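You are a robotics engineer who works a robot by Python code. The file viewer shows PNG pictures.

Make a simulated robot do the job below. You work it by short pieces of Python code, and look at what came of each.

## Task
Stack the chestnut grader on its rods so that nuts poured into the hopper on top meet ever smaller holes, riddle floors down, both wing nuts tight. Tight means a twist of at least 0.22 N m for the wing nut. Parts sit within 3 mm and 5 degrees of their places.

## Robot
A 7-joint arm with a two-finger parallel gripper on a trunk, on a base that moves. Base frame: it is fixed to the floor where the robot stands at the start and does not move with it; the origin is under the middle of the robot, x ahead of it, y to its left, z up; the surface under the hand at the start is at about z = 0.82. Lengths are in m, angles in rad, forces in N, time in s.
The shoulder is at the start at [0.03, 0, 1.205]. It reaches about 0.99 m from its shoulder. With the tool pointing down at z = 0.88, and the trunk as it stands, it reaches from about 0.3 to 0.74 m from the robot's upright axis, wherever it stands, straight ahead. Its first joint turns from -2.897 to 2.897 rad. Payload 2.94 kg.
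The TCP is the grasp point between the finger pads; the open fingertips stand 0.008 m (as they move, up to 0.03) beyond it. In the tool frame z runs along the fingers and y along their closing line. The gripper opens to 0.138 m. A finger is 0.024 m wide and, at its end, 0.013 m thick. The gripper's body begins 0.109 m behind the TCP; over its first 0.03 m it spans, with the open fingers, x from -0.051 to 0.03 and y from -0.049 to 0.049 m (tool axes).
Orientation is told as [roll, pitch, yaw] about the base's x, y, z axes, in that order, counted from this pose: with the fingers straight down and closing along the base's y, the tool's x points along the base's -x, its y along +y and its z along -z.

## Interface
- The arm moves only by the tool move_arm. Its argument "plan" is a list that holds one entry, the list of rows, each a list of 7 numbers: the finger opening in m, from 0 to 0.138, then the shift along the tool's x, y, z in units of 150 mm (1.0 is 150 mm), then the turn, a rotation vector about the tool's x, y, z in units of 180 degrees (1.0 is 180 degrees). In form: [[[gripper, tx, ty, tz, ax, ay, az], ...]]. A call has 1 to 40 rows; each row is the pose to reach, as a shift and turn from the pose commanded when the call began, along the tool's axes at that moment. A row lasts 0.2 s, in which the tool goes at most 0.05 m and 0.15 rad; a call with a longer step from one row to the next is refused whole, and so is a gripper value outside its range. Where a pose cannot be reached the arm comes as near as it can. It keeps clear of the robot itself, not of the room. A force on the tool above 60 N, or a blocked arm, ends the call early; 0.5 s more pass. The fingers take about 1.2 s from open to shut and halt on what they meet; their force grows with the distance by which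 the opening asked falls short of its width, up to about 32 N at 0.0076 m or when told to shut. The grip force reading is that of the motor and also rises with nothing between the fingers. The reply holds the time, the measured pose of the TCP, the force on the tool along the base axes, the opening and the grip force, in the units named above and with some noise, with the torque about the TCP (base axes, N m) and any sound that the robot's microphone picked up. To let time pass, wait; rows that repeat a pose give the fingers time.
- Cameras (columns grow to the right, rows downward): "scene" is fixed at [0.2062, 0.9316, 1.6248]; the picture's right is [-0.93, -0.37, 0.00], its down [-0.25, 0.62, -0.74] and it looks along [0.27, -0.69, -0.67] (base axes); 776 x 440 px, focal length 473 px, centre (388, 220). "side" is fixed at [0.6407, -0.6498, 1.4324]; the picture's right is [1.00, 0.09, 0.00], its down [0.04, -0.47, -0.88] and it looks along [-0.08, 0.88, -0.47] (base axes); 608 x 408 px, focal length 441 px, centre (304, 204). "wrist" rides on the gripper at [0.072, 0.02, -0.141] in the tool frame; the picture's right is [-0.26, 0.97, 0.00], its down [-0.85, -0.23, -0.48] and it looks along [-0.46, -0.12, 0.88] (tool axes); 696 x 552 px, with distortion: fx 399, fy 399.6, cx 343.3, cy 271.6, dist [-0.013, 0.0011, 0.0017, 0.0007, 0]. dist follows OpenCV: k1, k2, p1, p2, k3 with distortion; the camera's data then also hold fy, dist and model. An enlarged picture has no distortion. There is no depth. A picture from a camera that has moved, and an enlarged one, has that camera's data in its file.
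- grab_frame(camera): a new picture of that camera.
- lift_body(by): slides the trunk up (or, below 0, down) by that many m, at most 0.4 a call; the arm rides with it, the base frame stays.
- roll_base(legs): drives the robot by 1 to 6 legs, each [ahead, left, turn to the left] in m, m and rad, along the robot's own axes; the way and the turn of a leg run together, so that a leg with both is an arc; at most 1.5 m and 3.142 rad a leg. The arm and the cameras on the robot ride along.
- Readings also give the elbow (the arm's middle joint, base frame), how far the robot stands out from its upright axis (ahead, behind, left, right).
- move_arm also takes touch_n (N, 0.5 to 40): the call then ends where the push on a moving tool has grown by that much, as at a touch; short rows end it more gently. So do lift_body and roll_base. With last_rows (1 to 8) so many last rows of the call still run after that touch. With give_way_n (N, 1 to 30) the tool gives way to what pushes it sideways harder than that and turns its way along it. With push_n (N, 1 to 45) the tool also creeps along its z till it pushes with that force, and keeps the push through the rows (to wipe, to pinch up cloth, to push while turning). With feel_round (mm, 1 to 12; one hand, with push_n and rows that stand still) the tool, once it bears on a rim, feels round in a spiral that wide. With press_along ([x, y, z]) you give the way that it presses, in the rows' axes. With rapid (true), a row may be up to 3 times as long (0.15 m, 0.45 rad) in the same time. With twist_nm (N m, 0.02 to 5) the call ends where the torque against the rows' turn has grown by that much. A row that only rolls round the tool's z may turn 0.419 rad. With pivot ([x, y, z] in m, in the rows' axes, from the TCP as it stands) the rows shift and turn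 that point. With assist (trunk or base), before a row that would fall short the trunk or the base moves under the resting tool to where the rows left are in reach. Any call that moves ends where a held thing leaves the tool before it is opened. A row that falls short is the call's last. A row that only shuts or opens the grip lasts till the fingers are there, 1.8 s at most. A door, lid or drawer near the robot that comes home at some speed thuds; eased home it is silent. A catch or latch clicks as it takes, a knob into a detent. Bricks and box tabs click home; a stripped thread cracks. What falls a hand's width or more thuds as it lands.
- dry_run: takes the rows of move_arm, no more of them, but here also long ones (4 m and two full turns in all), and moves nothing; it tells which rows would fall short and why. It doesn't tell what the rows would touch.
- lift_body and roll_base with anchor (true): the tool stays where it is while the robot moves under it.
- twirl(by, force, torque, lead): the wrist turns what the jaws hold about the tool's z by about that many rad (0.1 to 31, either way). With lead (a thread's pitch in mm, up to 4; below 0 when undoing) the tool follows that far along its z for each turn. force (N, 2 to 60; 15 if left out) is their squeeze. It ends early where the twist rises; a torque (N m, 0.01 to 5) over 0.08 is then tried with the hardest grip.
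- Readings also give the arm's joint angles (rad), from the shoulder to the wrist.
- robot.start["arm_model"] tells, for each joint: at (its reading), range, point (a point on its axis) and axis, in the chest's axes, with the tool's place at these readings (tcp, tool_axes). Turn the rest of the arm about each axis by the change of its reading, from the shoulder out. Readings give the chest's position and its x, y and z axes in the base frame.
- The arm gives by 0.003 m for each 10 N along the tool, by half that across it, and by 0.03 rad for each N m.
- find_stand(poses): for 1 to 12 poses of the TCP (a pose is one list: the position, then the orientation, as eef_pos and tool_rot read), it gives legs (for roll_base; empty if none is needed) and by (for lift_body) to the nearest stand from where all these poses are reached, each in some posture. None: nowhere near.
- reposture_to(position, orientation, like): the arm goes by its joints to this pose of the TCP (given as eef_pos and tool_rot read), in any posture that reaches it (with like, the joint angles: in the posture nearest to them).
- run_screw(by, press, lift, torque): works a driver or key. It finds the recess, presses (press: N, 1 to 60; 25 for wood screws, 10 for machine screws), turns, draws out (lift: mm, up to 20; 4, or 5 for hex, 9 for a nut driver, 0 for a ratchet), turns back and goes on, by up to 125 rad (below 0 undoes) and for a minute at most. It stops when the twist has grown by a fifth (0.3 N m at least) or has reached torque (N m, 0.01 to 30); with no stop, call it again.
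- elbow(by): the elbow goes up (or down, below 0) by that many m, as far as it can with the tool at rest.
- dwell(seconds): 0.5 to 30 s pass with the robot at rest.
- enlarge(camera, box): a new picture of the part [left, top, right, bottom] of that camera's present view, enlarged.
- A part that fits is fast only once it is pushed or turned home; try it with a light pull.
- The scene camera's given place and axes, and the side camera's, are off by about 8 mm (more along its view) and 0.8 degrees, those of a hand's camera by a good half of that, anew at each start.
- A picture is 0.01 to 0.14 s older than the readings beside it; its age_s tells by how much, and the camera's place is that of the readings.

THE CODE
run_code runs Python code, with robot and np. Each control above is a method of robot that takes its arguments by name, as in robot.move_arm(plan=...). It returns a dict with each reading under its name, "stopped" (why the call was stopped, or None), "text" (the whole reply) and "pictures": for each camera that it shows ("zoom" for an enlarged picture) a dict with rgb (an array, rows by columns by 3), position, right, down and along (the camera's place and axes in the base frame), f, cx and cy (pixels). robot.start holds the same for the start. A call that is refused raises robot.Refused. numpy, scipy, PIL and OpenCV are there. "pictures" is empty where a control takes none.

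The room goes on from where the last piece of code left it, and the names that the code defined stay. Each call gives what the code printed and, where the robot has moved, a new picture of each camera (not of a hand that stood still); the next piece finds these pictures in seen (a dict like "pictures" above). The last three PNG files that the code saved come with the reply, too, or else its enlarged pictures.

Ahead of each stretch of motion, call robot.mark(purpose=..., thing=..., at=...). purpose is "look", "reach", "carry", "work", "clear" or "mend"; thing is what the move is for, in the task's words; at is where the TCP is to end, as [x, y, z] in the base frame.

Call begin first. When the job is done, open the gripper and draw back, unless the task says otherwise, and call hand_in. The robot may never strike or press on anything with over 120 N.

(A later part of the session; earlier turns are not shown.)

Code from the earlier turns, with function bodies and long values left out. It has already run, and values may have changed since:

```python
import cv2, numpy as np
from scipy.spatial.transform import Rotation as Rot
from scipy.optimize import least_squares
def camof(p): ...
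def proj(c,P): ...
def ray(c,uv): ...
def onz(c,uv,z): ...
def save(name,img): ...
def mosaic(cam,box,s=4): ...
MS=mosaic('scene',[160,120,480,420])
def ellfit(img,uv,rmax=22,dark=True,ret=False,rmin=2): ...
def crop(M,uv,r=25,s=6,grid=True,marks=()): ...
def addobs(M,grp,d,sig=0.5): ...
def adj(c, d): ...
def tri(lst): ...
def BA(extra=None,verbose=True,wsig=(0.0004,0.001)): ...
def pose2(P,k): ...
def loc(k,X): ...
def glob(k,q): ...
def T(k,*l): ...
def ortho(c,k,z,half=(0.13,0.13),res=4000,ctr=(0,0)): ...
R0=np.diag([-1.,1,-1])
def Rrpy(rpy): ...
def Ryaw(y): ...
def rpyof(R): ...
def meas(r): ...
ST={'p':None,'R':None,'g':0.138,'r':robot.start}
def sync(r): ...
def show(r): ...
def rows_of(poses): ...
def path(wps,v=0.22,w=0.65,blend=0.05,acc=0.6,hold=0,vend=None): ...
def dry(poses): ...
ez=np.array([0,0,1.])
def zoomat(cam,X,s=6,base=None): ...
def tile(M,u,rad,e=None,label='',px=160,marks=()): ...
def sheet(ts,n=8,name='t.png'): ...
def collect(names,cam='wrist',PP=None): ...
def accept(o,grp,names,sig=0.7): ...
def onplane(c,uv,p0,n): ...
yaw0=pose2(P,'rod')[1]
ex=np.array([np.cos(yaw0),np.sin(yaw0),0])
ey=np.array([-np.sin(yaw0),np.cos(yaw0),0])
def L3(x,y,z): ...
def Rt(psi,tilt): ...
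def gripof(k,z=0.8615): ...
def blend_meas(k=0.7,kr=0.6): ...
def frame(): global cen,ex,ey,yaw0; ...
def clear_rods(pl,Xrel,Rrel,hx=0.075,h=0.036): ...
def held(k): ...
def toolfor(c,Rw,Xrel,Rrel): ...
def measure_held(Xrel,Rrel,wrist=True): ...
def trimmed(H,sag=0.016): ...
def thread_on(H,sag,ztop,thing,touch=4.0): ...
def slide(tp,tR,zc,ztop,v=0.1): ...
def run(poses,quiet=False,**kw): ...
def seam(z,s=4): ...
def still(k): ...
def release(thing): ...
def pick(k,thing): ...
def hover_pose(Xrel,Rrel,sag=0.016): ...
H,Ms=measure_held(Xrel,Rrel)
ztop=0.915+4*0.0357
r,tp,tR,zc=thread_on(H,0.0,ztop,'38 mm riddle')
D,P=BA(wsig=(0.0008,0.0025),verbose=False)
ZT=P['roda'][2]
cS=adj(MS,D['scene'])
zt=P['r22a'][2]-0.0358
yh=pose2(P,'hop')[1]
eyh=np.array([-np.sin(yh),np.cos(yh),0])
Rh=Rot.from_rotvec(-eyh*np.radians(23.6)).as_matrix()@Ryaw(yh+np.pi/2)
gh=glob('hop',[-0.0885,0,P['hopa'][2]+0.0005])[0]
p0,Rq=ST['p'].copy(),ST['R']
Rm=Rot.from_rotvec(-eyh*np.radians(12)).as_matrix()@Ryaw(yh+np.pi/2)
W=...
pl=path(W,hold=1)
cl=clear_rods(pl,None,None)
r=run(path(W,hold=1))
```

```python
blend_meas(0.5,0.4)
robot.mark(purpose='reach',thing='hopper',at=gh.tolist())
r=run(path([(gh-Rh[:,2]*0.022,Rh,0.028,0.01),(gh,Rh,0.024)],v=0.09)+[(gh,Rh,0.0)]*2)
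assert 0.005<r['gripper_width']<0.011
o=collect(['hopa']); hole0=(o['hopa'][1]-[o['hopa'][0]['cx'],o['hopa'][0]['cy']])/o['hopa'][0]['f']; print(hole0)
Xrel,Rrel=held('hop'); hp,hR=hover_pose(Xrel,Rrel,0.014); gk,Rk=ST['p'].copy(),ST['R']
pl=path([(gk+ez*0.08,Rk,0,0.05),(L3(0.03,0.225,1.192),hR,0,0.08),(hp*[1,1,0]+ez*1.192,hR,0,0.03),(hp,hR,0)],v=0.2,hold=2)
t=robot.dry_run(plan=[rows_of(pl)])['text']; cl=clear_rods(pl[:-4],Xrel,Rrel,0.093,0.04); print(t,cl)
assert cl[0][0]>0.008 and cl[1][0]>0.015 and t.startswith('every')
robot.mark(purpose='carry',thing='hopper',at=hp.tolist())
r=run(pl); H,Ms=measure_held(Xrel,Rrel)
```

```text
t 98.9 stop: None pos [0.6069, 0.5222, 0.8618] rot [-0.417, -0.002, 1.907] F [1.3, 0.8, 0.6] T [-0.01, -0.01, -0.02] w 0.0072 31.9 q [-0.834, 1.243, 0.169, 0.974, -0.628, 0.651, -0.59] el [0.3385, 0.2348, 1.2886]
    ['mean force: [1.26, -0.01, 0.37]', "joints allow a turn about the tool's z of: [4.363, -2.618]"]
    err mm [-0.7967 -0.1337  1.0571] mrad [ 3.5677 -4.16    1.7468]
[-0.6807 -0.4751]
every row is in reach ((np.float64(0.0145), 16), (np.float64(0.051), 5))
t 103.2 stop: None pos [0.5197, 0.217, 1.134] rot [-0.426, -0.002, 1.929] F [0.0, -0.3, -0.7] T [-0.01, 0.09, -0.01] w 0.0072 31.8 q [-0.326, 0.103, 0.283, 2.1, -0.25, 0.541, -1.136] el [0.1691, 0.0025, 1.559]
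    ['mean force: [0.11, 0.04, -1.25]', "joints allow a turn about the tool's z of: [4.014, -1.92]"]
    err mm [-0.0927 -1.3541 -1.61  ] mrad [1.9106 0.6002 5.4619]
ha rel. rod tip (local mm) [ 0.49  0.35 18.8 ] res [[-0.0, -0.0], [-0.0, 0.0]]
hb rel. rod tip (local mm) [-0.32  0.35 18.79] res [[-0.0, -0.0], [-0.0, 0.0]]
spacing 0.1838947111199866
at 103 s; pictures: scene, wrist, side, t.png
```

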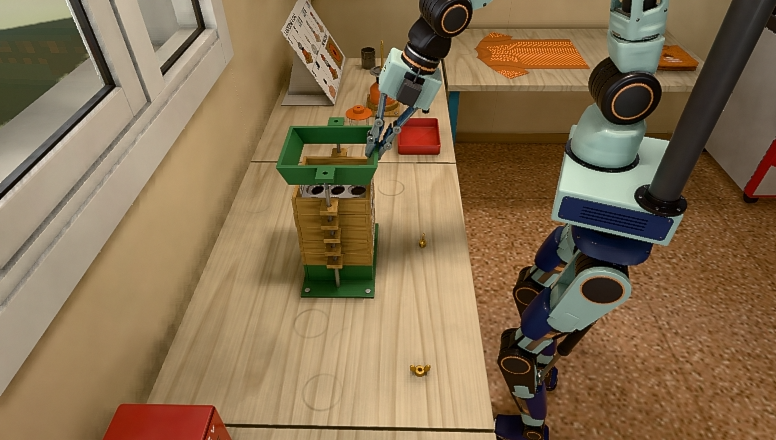

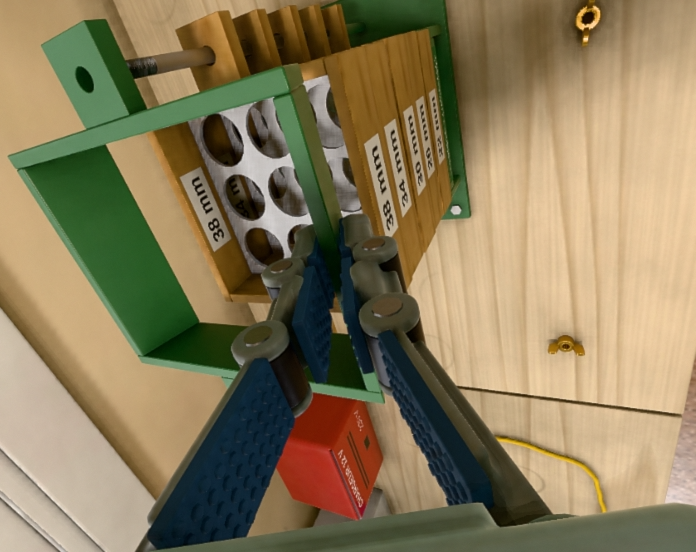

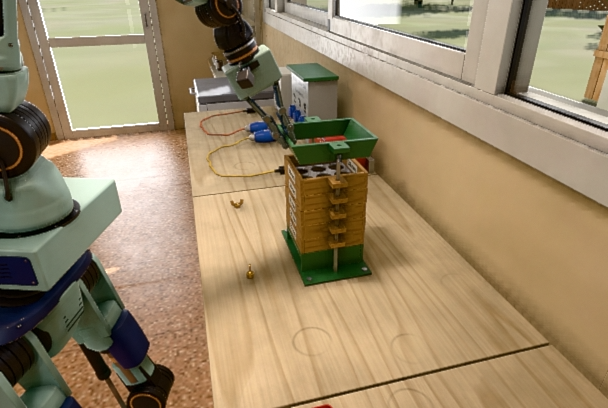

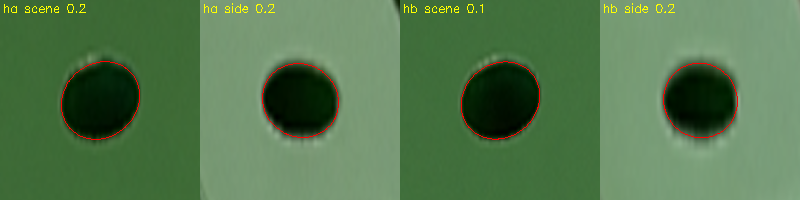

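```python
tp,tR,zc=trimmed(H,0.0); ztop=1.0965
robot.mark(purpose='carry',thing='hopper',at=(tp-ez*(zc-ztop)).tolist())
zs=list(np.arange(0.002,zc-ztop-0.004,0.004))+list(zc-ztop+np.arange(-0.0025,0.006,0.0025))
r=run([(tp-ez*z,tR,0) for z in zs],touch_n=4.0); print('seat vs expected mm',(ST['p'][2]-(tp[2]-zc+ztop))*1000)
seam(1.06,4.5)
```

```text
t 106.2 stop: stopped in row 12: the force on the tool changed by as much as was asked; the commanded pose now lies on the row's line, as far along as the tool got pos [0.5191, 0.2185, 1.0987] rot [-0.432, 0.0, 1.919] F [0.0, -0.7, 0.6] T [0.01, 0.01, 0.0] w 0.0072 32.0 q [-0.358, 0.162, 0.258, 2.149, -0.349, 0.438, -1.026] el [0.1867, 0.0084, 1.5541]
    ["joints allow a turn about the tool's z of: [5.411, -2.618]", "stopped in row 12: the force on the tool changed by as much as was asked; the commanded pose now lies on the row's line, as far along as the tool got"]
    err mm [-0.6021  0.1381 -0.0084] mrad [ 1.9924 -5.7689 -0.1318]
seat vs expected mm -0.49999999999994493
at 106 s; pictures: scene, wrist, side, a.png
```

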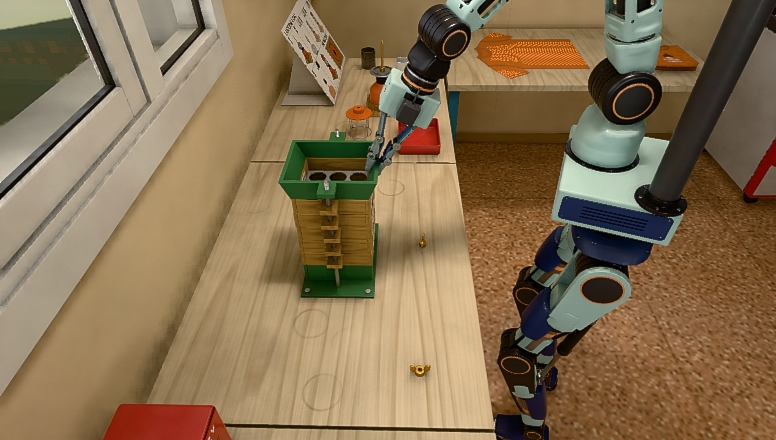

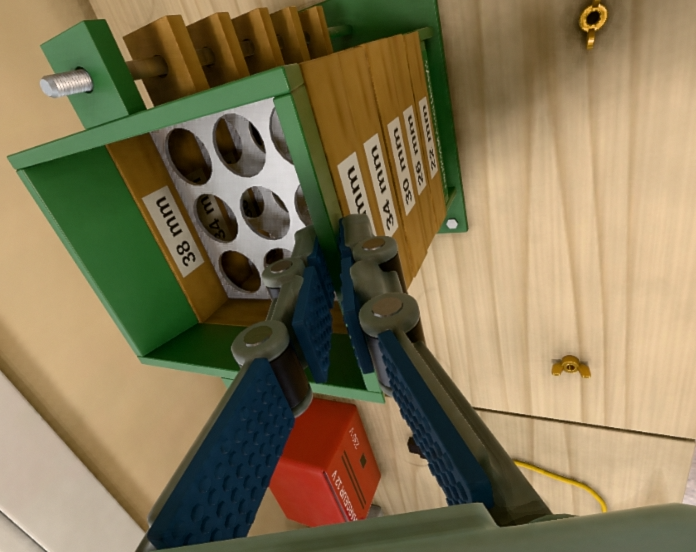

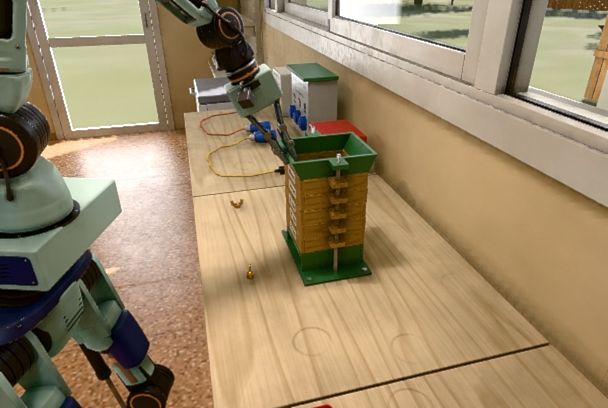

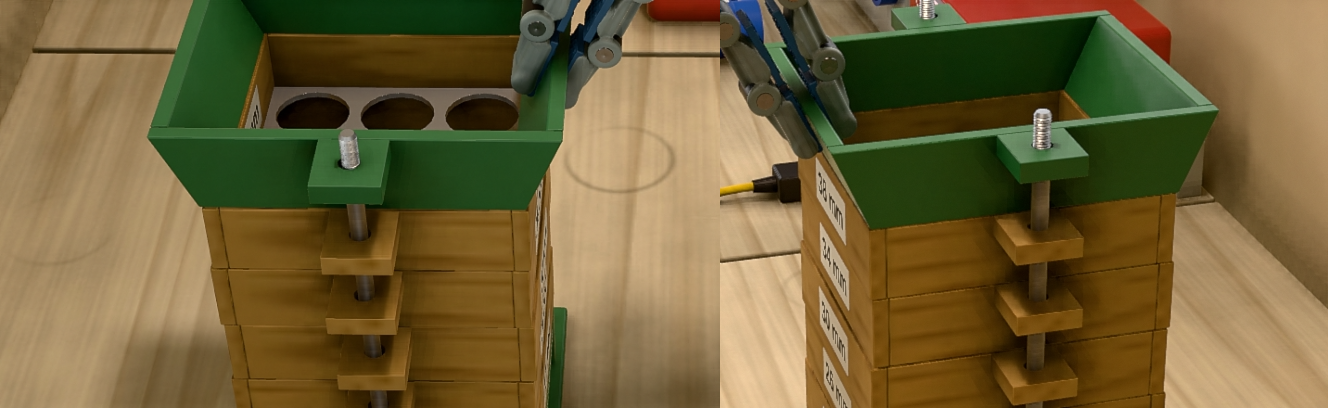

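```python
SB=robot.start['pictures']
pk0=L3(-0.19,-0.05,0.832)
A=[zoomat('scene',pk0,6,SB['scene']),zoomat('side',pk0,6,SB['side']),zoomat('scene',P['n1'],6,SB['scene']),zoomat('side',P['n1'],6,SB['side'])]
U=[proj(adj(M,D[c]),X)[0] for M,c,X in zip(A,['scene','side']*2,[pk0,pk0,P['n1'],P['n1']])]
print(U)
t=[crop(M,u-[0,8],70,5,marks=[u]) for M,u in zip(A,U)]
save('a.png',np.vstack([np.hstack(t[:2]),np.hstack(t[2:])]))
```

```text
[array([390.7174, 224.9863]), array([306.1262, 208.4666]), array([390.5165, 220.1041]), array([307.5338, 208.2998])]
at 106 s; pictures: a.png
```

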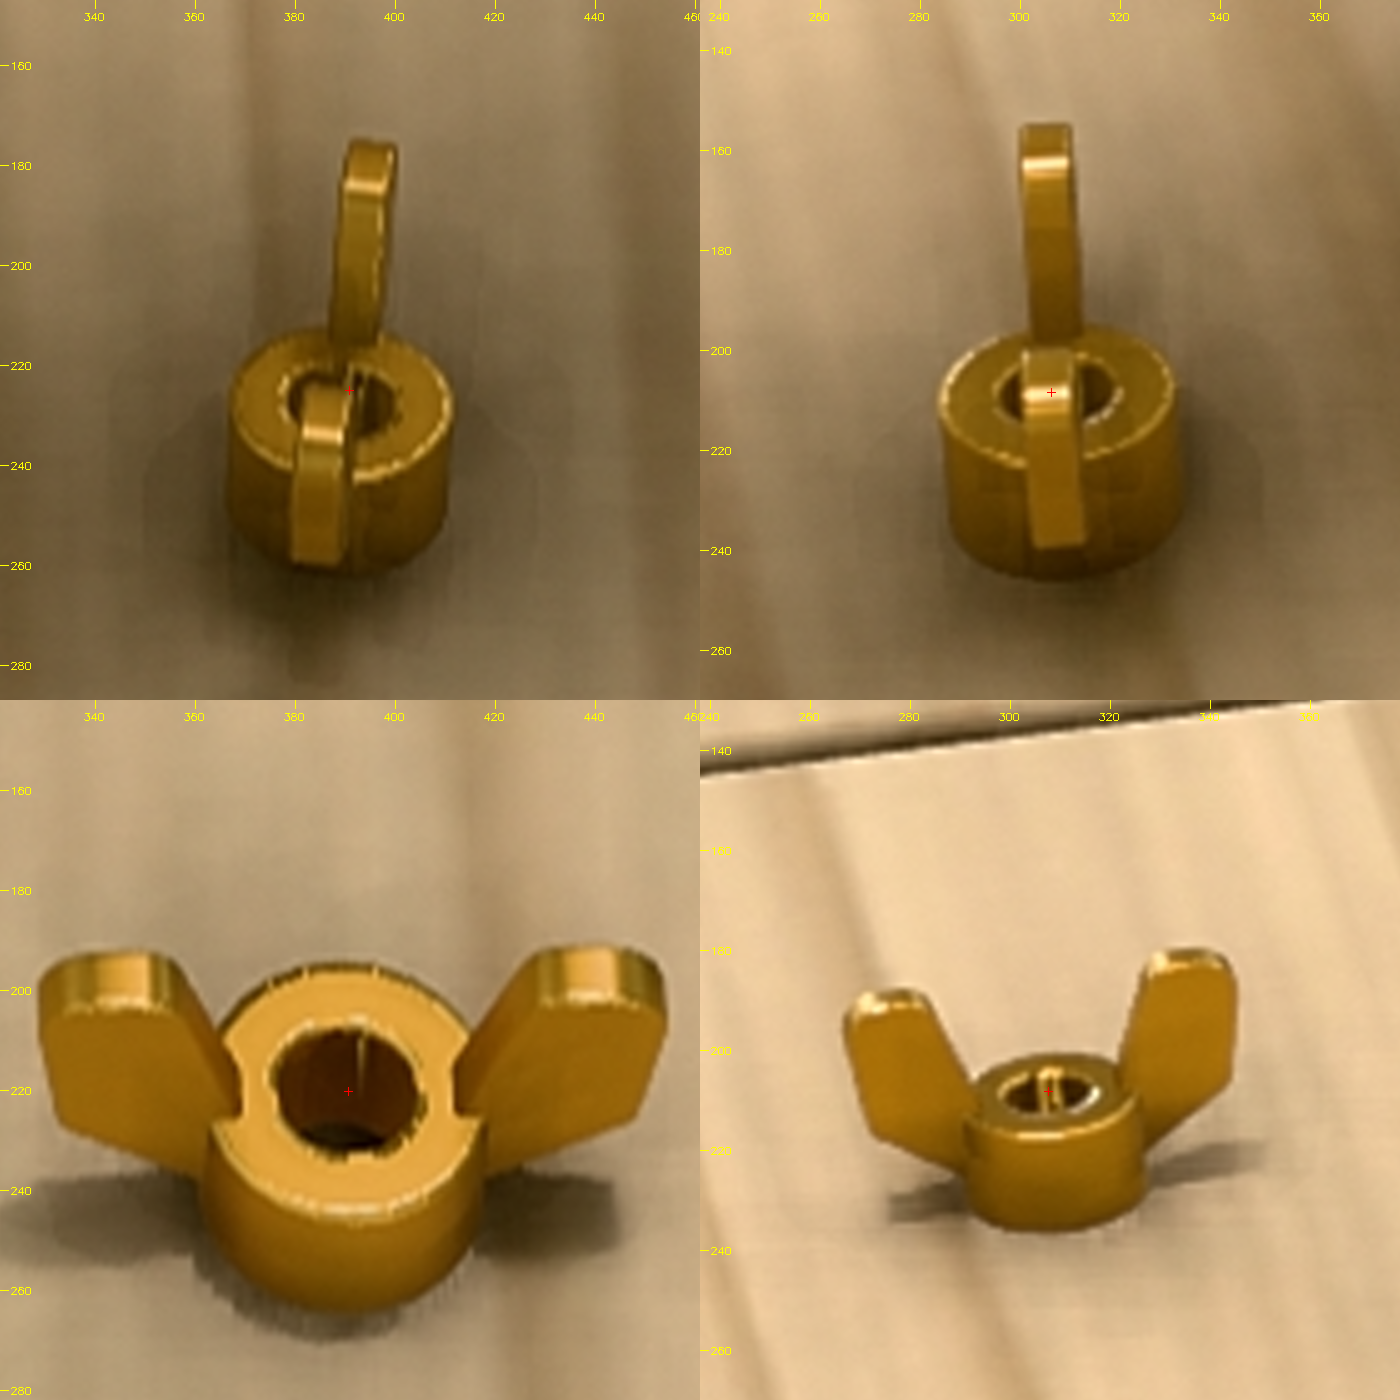

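```python
cs,cd=adj(A[0],D['scene']),adj(A[1],D['side'])
pk=tri([(cs,(389.3,227.7)),(cd,(307.4,209))]); w1=tri([(cs,(395,178.5)),(cd,(305.5,204))]); w2=tri([(cs,(386.5,228)),(cd,(305.3,158))])
psi=np.arctan2(*(w2-w1)[1::-1]); print(pk,loc('rod',pk),(w1+w2)/2,np.degrees(psi),P['n1'])
ZTAB=P['r22a'][2]-0.0358; print(ZTAB)
Rk=Ryaw(psi); gk=np.array([pk[0],pk[1],ZTAB+0.002+0.026])
p0,Rq=ST['p'].copy(),ST['R']
W=[(p0-Rq[:,2]*0.06,Rq,0.028,0.025),(L3(-0.205,-0.035,1.13),Rot.from_rotvec(-ey*0.12).as_matrix()@Rk,0.034,0.05),(gk+ez*0.13,Rk,0.036,0.05),(gk+ez*0.036,Rk,0.036)]
pl=path(W,hold=1); dry(pl+[(gk,Rk,0.03)])
print([np.round(loc('rod',x[0])[0],3).tolist() for x in pl])
robot.mark(purpose='clear',thing='hopper',at=(p0-Rq[:,2]*0.05).tolist())
run([(p0,Rq,0.028)],quiet=True)
robot.mark(purpose='reach',thing='first wing nut',at=gk.tolist())
r=run(path(W,hold=1))
Mn=zoomat('wrist',pk,4); save('a.png',Mn['img']); print(proj(adj(Mn,D['wm']),pk))
```

```text
[0.4421 0.1372 0.8311] [[-0.1895 -0.0493  0.8311]] [0.4422 0.1369 0.8445] 101.65558832421239 [0.3376 0.4657 0.8315]
0.8203652345177601
15 every row is in reach
[[-0.091, 0.0, 1.104], [-0.099, 0.0, 1.122], [-0.116, -0.002, 1.148], [-0.15, -0.014, 1.144], [-0.182, -0.026, 1.135], [-0.2, -0.037, 1.103], [-0.198, -0.041, 1.063], [-0.194, -0.045, 1.022], [-0.191, -0.048, 0.982], [-0.19, -0.049, 0.941], [-0.189, -0.049, 0.91], [-0.189, -0.049, 0.891], [-0.189, -0.049, 0.884], [-0.189, -0.049, 0.884]]
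t 109.7 stop: None pos [0.4418, 0.1372, 0.883] rot [0.001, -0.004, 1.773] F [0.2, 0.4, -0.2] T [0.0, 0.01, -0.01] w 0.0357 0.1 q [-0.379, 0.623, 0.093, 2.21, -0.164, 0.314, -1.164] el [0.3231, 0.0592, 1.4794]
    ["joints allow a turn about the tool's z of: [5.411, -2.793]"]
    err mm [-0.2898 -0.0017 -1.3652] mrad [ 3.7166  1.7852 -1.2227]
[[350.6647 277.3695]]
at 110 s; pictures: scene, wrist, side, a.png
```

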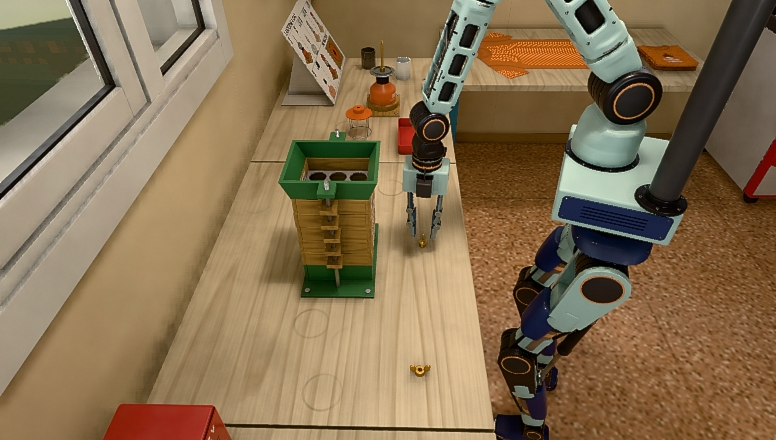

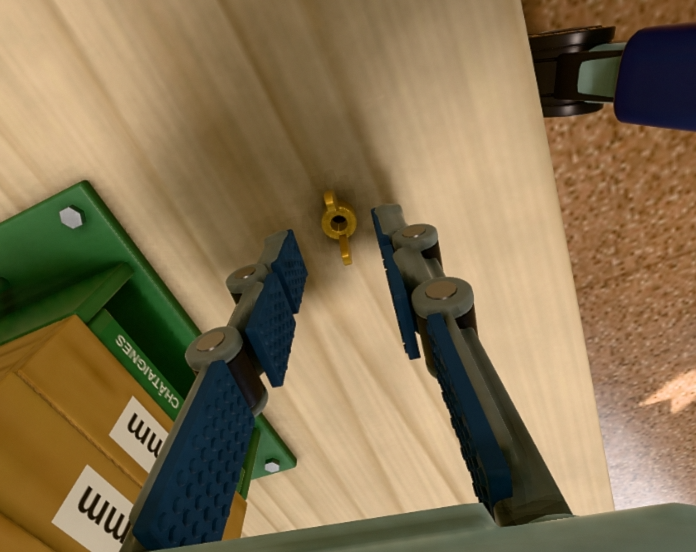

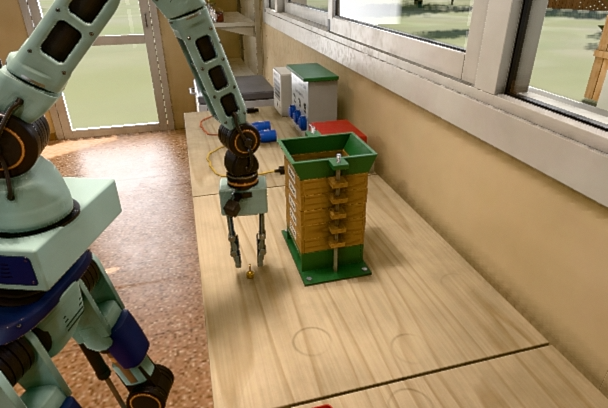

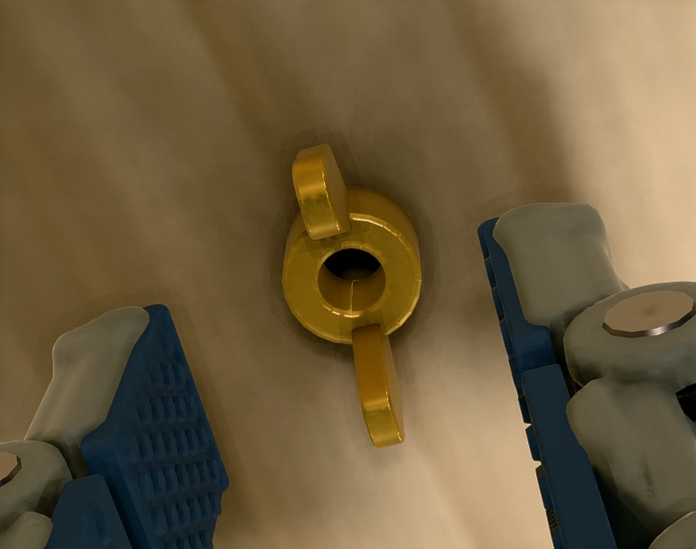

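```python
Rct=camof(robot.start['pictures']['wrist'])['R']@R0   # camera axes in tool axes
Cct=np.array([0.072,0.02,-0.141])
def toolcam(M):
    c=dict(M); c['C']=Cct.copy(); c['R']=Rct; return adj(c,D['wm'])
def truepose(obs):
    """obs: list of (M,uv,X,sigma); returns tool pose in the measured frame"""
    p,R=meas(ST['r']); p=(p+ST['p']+(obs[0][0]['C']-R@Cct))/3
    def res(x):
        pp=p+x[:3]; RR=Rot.from_rotvec(x[3:]).as_matrix()@R
        return np.concatenate([(proj(toolcam(M),RR.T@(X-pp))[0]-uv)/s for M,uv,X,s in obs]+[x[:3]/0.001,x[3:]/0.003])
    s=least_squares(res,np.zeros(6),x_scale=1e-3); print('pnp res',np.round(s.fun[:-6],1))
    return p+s.x[:3],Rot.from_rotvec(s.x[3:]).as_matrix()@R
o=collect(['bolt_an','bolt_bn'])
pt,Rtrue=truepose([(Mn,np.array([351.5,280.5]),pk,1.0)]+[(o[n][0],o[n][1],P[n],1.0) for n in o])
print((pt-ST['p'])*1000,Rot.from_matrix(Rtrue@ST['R'].T).as_rotvec()*1000,'nut in tool',Rtrue.T@(pk-pt))
ct=toolcam(Mn)
for uv,s in(((164,304),-1),((229,487),-1),((477,228),1)): print(onplane(ct,uv,np.array([0,0,0.026]),ez))
```

```text
pnp res [ 0.  -0.5  0.1  0.6 -0.2  0.1]
[ 0.5287 -0.4563 -0.3175] [4.54   0.1079 1.0356] nut in tool [-0.0003  0.0005  0.0529]
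[ 0.0125 -0.0173  0.026 ]
[-0.0116 -0.0173  0.026 ]
[0.0121 0.0183 0.026 ]
at 110 s; pictures: t.png
```

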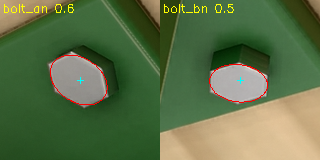

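```python
Rk=Rot.from_rotvec([-0.003,0,0]).as_matrix()@ST['R']; gk=ST['p']+ST['R']@np.array([-0.0006,0,0])-ez*0.0361
robot.mark(purpose='reach',thing='first wing nut',at=gk.tolist())
r=run(path([(gk+ez*0.018,Rk,0.034,0.01),(gk,Rk,0.032)],v=0.08)+[(gk,Rk,0.0)]*2)
assert 0.014<r['gripper_width']<0.02 and abs(r['contact_force'][2])<6
Mg=zoomat('wrist',pk,5); save('b.png',Mg['img'])
ra=P['roda']; hp=np.array([ra[0],ra[1],ZT+0.006+0.028]); hR=Ryaw(yaw0+np.pi/2)
pl=path([(gk+ez*0.07,Rk,0,0.04),(L3(-0.175,-0.06,1.17),hR,0,0.06),(hp+ez*0.022,hR,0,0.02),(hp,hR,0)],v=0.2,hold=2); dry(pl)
print([np.round(loc('rod',x[0])[0],3).tolist() for x in pl])
robot.mark(purpose='carry',thing='first wing nut',at=hp.tolist())
r=run(pl)
nt=hp-ez*0.017
A=[zoomat('scene',nt,6,SB['scene']),zoomat('side',nt,6,SB['side'])]
U=[proj(adj(M,D[c]),[ra,ra+ez*0.006,ra+ez*0.0172]) for M,c in zip(A,['scene','side'])]; print(U)
save('a.png',np.hstack([crop(M,u[1],75,5,marks=u) for M,u in zip(A,U)]))
Mh=zoomat('wrist',nt,5); save('c.png',Mh['img'])
```

```text
t 112.0 stop: None pos [0.4433, 0.1374, 0.8485] rot [0.001, 0.004, 1.773] F [0.0, 0.4, 3.1] T [0.02, 0.04, 0.03] w 0.018 32.1 q [-0.415, 0.723, 0.058, 2.189, -0.183, 0.237, -1.138] el [0.3449, 0.0786, 1.4506]
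    ['mean force: [0.19, -0.21, 2.93]', "joints allow a turn about the tool's z of: [5.411, -2.793]"]
    err mm [ 1.3314 -0.3893  0.2348] mrad [-1.1194  0.1719 -1.227 ]
18 every row is in reach
[[-0.189, -0.049, 0.854], [-0.189, -0.049, 0.873], [-0.189, -0.049, 0.903], [-0.188, -0.05, 0.942], [-0.186, -0.051, 0.98], [-0.184, -0.053, 1.018], [-0.181, -0.055, 1.057], [-0.179, -0.057, 1.095], [-0.175, -0.059, 1.133], [-0.152, -0.064, 1.162], [-0.115, -0.071, 1.17], [-0.078, -0.078, 1.17], [-0.04, -0.085, 1.17], [-0.01, -0.09, 1.168], [-0.0, -0.092, 1.154], [-0.0, -0.092, 1.148], [-0.0, -0.092, 1.148], [-0.0, -0.092, 1.148]]
t 115.7 stop: None pos [0.6359, 0.1614, 1.1471] rot [0.0, -0.003, 1.927] F [0.4, -0.4, -0.2] T [0.02, 0.0, -0.01] w 0.018 31.7 q [-0.241, 0.564, 0.166, 1.318, -0.091, 1.267, -1.517] el [0.3201, 0.028, 1.4926]
    ['mean force: [0.12, 0.06, -0.79]', "joints allow a turn about the tool's z of: [5.061, -1.92]"]
    err mm [ 1.2918 -1.2441 -1.0075] mrad [2.8135 1.0413 3.462 ]
[array([[395.9841, 265.6019],
       [394.5934, 250.3913],
       [391.9675, 221.6704]]), array([[304.6737, 253.8027],
       [305.178 , 236.7935],
       [306.1279, 204.7483]])]
at 116 s; pictures: scene, wrist, side, b.png, a.png, c.png
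```

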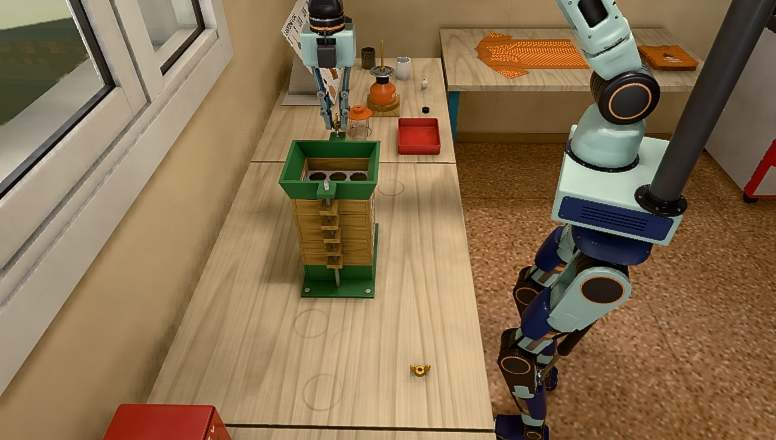

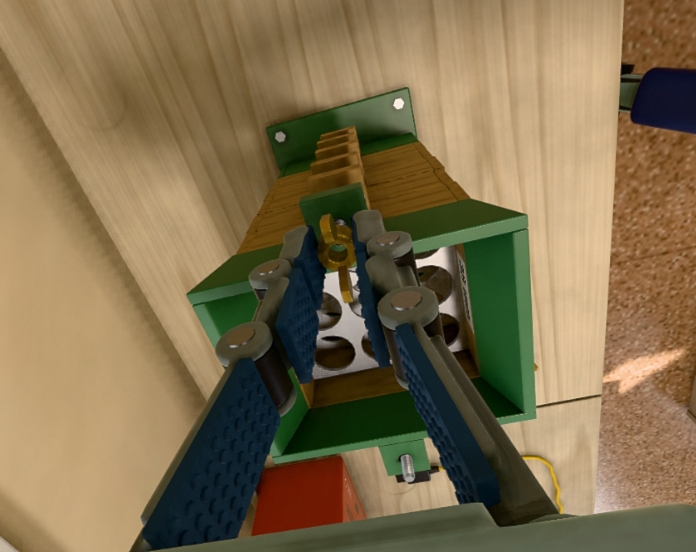

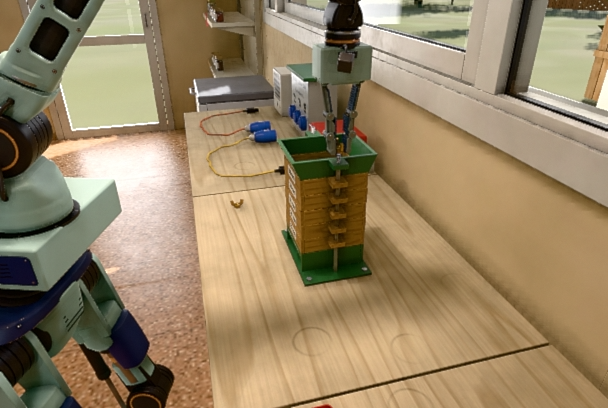

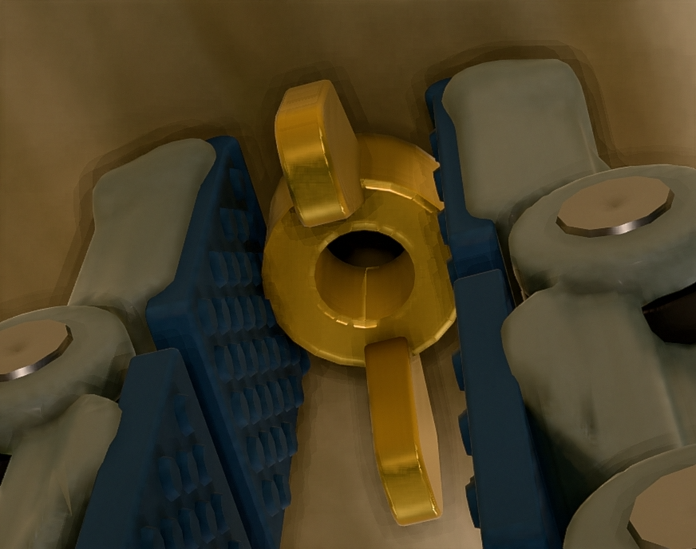

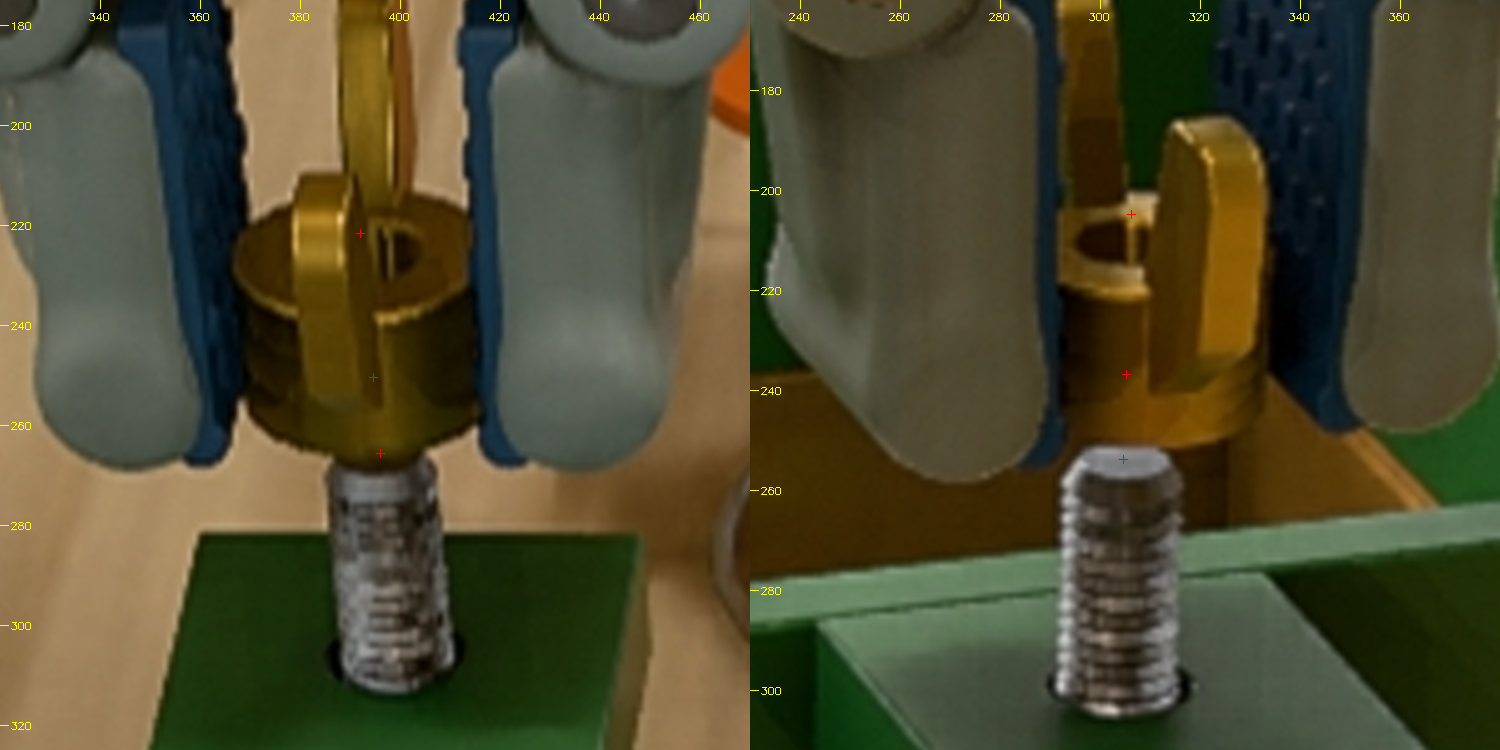

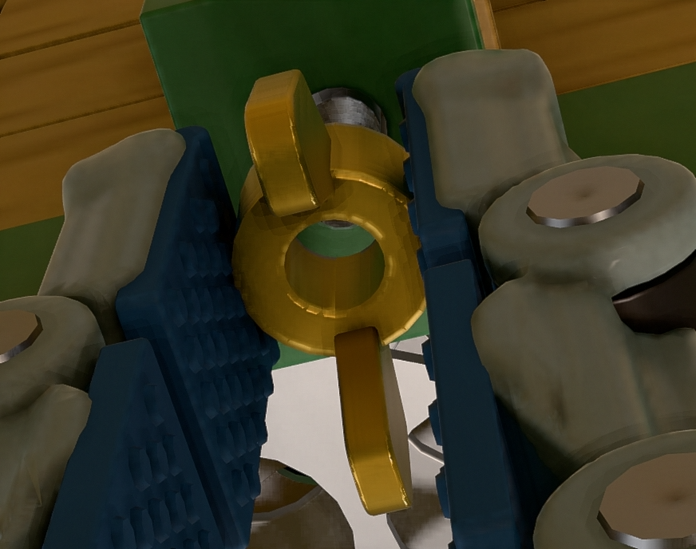

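```python
def circ(c,X,r,n=60,nrm=None):
    a=np.linspace(0,2*np.pi,n); return proj(c,X+r*np.stack([np.cos(a),np.sin(a),0*a],1))
def over(M,c,u,circs,r=45,s=8):
    t=crop(M,u,r,s); x0,y0=int(round(u[0]))-r,int(round(u[1]))-r
    for X,rad in circs:
        for q in circ(c,X,rad): cv2.circle(t,(int(round((q[0]-x0)*s)),int(round((q[1]-y0)*s))),1,(255,0,255),-1)
    return t
cs,cd=adj(A[0],D['scene']),adj(A[1],D['side'])
nt=tri([(cs,(392.8,225)),(cd,(306.7,210.7))]); print((nt-ra)@np.array([ex,ey,ez]).T*1000,[proj(c,nt) for c in(cs,cd)])
cl=[(nt,0.009),(nt,0.0044),(nt-ez*0.0112,0.009),(ra,0.0028)]
save('a.png',np.hstack([over(A[0],cs,(393,240),cl),over(A[1],cd,(306,228),cl)]))
o=collect(['bolt_an','bolt_af','rodb'])
pt,Rtrue=truepose([(Mh,np.array([335,264.]),nt,2.0)]+[(o[n][0],o[n][1],P[n],1.0) for n in o])
print((pt-ST['p'])*1000,Rot.from_matrix(Rtrue@ST['R'].T).as_rotvec()*1000,'nut in tool',Rtrue.T@(nt-pt))
ct=toolcam(Mh); nl=Rtrue.T@(nt-pt)
save('c.png',over(Mh,ct,(335,264),[(nl,0.009),(nl,0.0044),(nl+ez*0.0112,0.009)],180,2))
```

```text
[-0.0474 -0.8448 15.4363] [array([[392.7847, 224.9918]]), array([[306.6842, 210.7086]])]
pnp res [ 0.4 -0.4 -1.3 -0.3  1.2 -0.2 -0.2  0.9]
[ 0.8997 -1.7004  1.2048] [4.7239 0.7688 2.4001] nut in tool [-0.001   0.0003  0.0198]
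at 116 s; pictures: a.png, t.png, c.png
```

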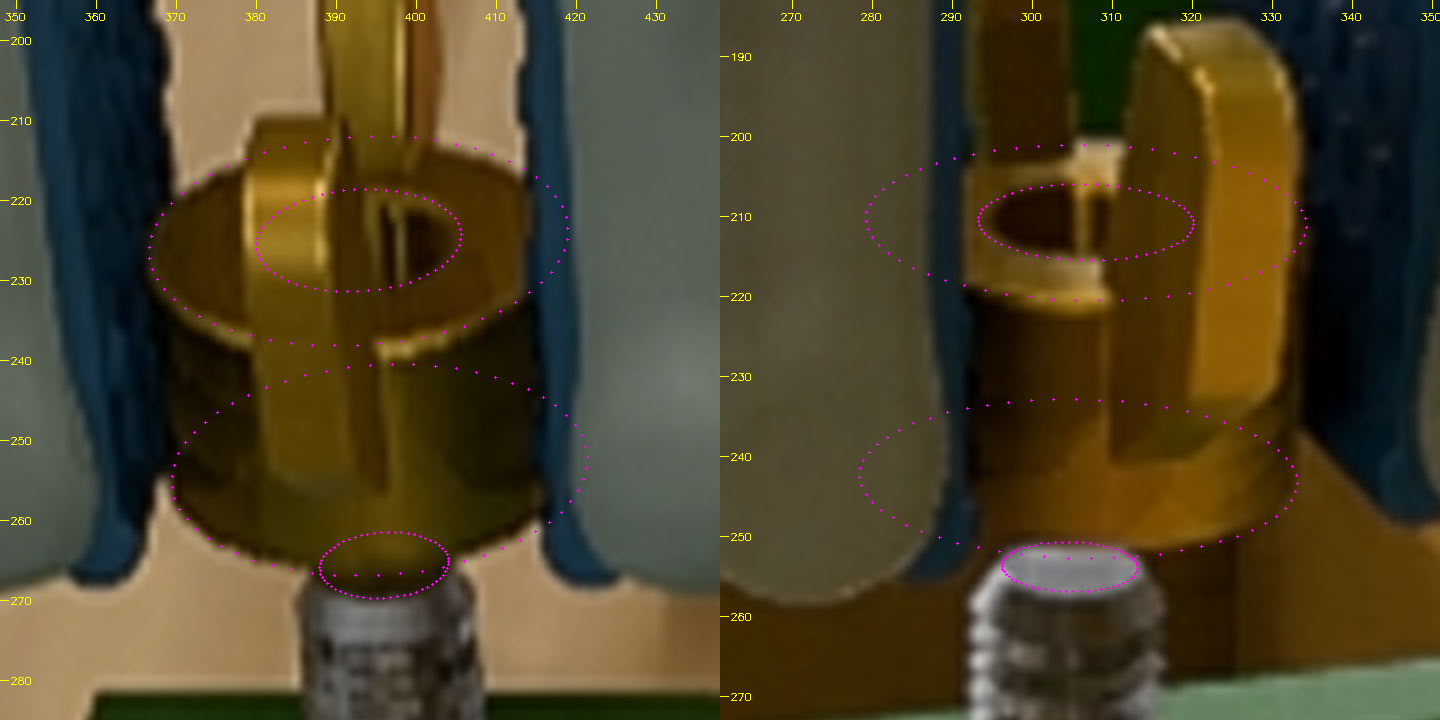

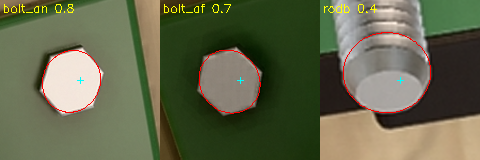

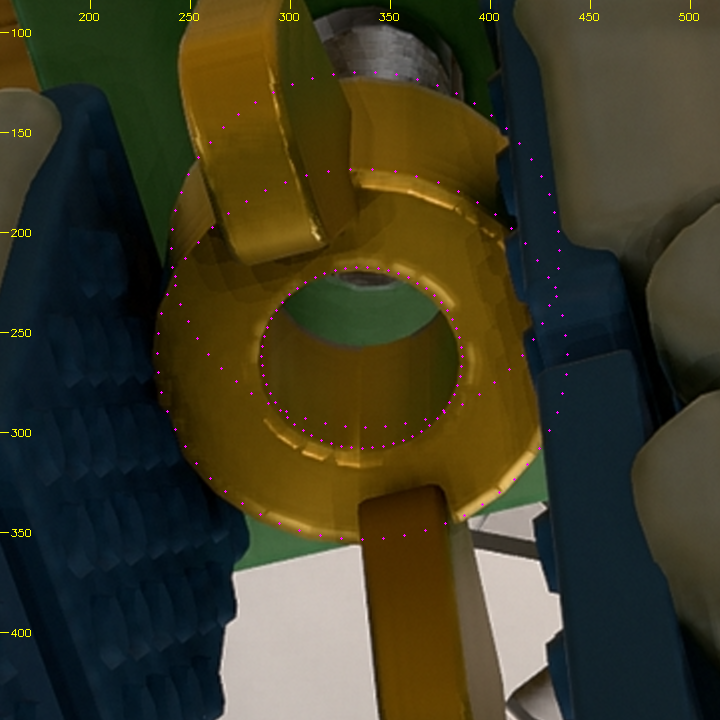

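```python
Q=Rot.from_rotvec([-0.0035,-0.0008,0]).as_matrix()
tp=np.array([ra[0],ra[1],nt[2]])+Q@(ST['p']-nt); tR=Q@ST['R']; z_hover=tp[2]; gap=nt[2]-0.0112-ZT; print(gap)
robot.mark(purpose='carry',thing='first wing nut',at=(tp-ez*(gap+0.002)).tolist())
r=run([(tp-ez*z,tR,0) for z in np.arange(0.0012,0.0125,0.0012)],touch_n=3.0)
print('depth below tip mm',(z_hover-ST['p'][2]-gap)*1000)
def nutview(ra,dz,name='a.png'):
    A=[zoomat('scene',ra,6,SB['scene']),zoomat('side',ra,6,SB['side'])]; cl=[(ra+ez*dz,0.009),(ra+ez*dz,0.0044),(ra+ez*(dz-0.0112),0.009)]
    save(name,np.hstack([over(M,adj(M,D[c]),proj(adj(M,D[c]),ra)[0]-[0,5],cl,72,5) for M,c in zip(A,['scene','side'])])); return A
A=nutview(ra,nt[2]-ZT-(z_hover-ST['p'][2]))
Mh=zoomat('wrist',ra+ez*0.008,5); save('c.png',Mh['img'])
```

```text
0.004236285054566302
t 118.1 stop: None pos [0.6345, 0.1621, 1.137] rot [0.0, -0.003, 1.927] F [-0.6, 0.6, 0.0] T [0.04, 0.0, 0.02] w 0.018 31.9 q [-0.241, 0.571, 0.168, 1.34, -0.093, 1.239, -1.513] el [0.3165, 0.0242, 1.4908]
    ["joints allow a turn about the tool's z of: [5.061, -1.92]"]
    err mm [ 0.154  -1.4182  0.8957] mrad [6.3121 1.8473 3.4613]
depth below tip mm 7.763714945433708
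at 118 s; pictures: scene, wrist, side, a.png, c.png
```

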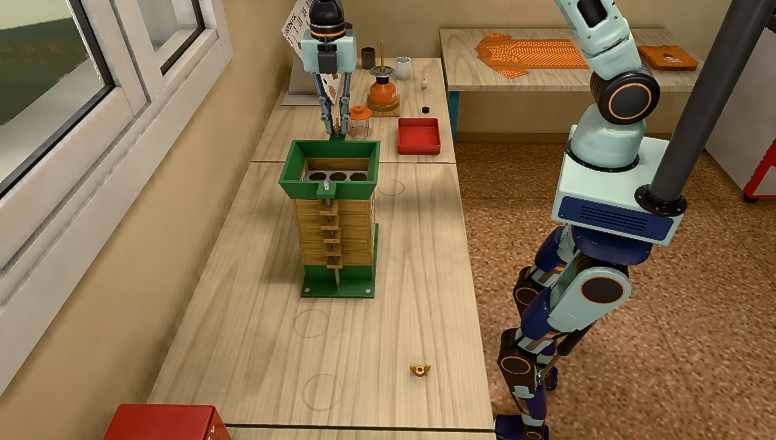

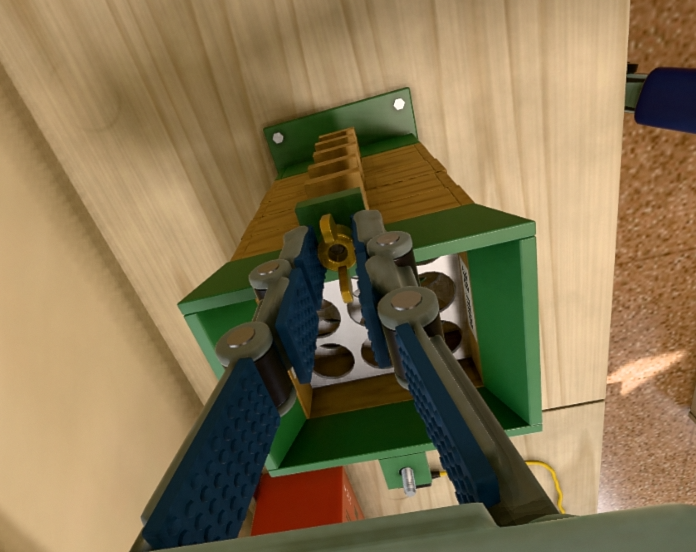

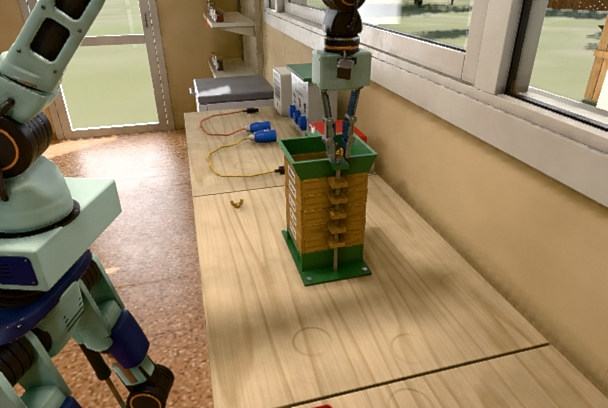

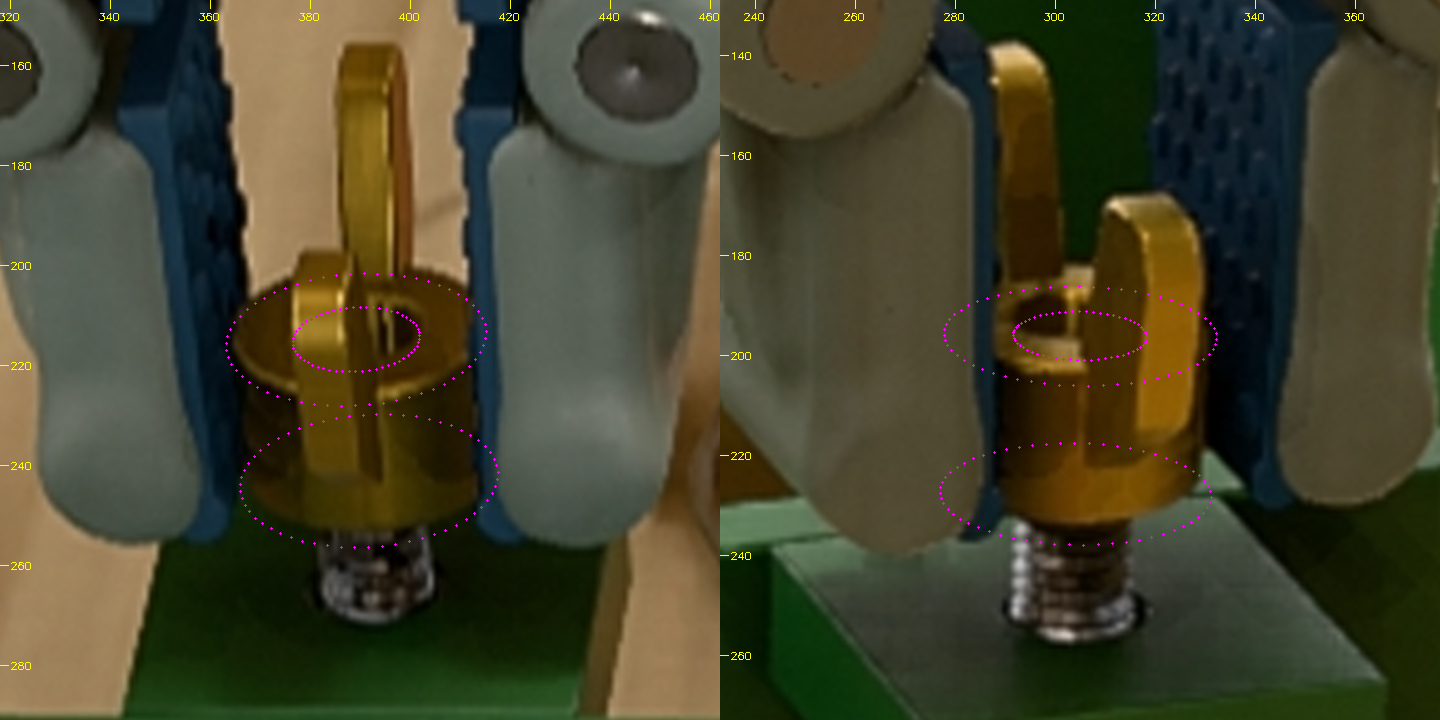

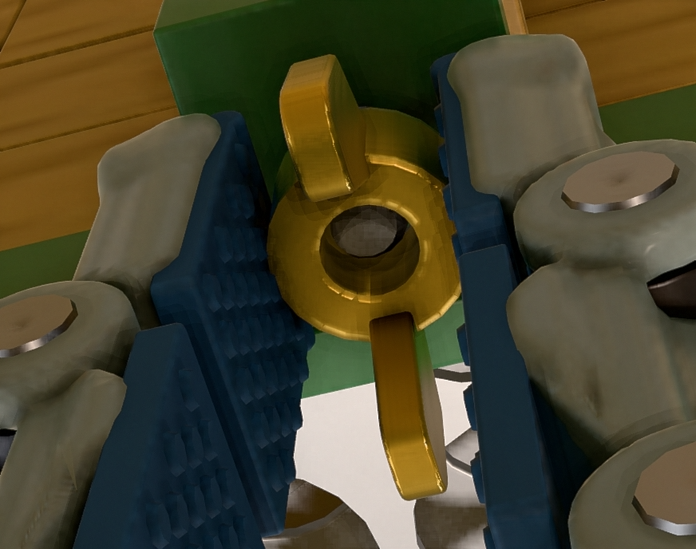

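```python
p0=ST['p'].copy()
r=run([(p0-ez*z,tR,0) for z in np.arange(0.0015,0.0106,0.0015)],touch_n=3.0)
print('depth below tip mm',(z_hover-ST['p'][2]-gap)*1000)
A=nutview(ra,nt[2]-ZT-(z_hover-ST['p'][2]))
Mh=zoomat('wrist',ra+ez*0.004,5); save('c.png',Mh['img'])
```

```text
t 119.7 stop: stopped in row 6: the force on the tool changed by as much as was asked; the commanded pose now lies on the row's line, as far along as the tool got pos [0.6358, 0.1613, 1.1332] rot [0.0, -0.003, 1.927] F [0.3, 0.1, -0.9] T [-0.03, -0.02, -0.02] w 0.018 32.0 q [-0.241, 0.574, 0.168, 1.346, -0.094, 1.229, -1.513] el [0.322, 0.0304, 1.491]
    ["joints allow a turn about the tool's z of: [5.061, -1.92]", "stopped in row 6: the force on the tool changed by as much as was asked; the commanded pose now lies on the row's line, as far along as the tool got"]
    err mm [ 1.454  -2.2182 -0.0168] mrad [6.3121 1.8473 3.4613]
depth below tip mm 10.65121494543364
at 120 s; pictures: scene, wrist, side, a.png, c.png
```

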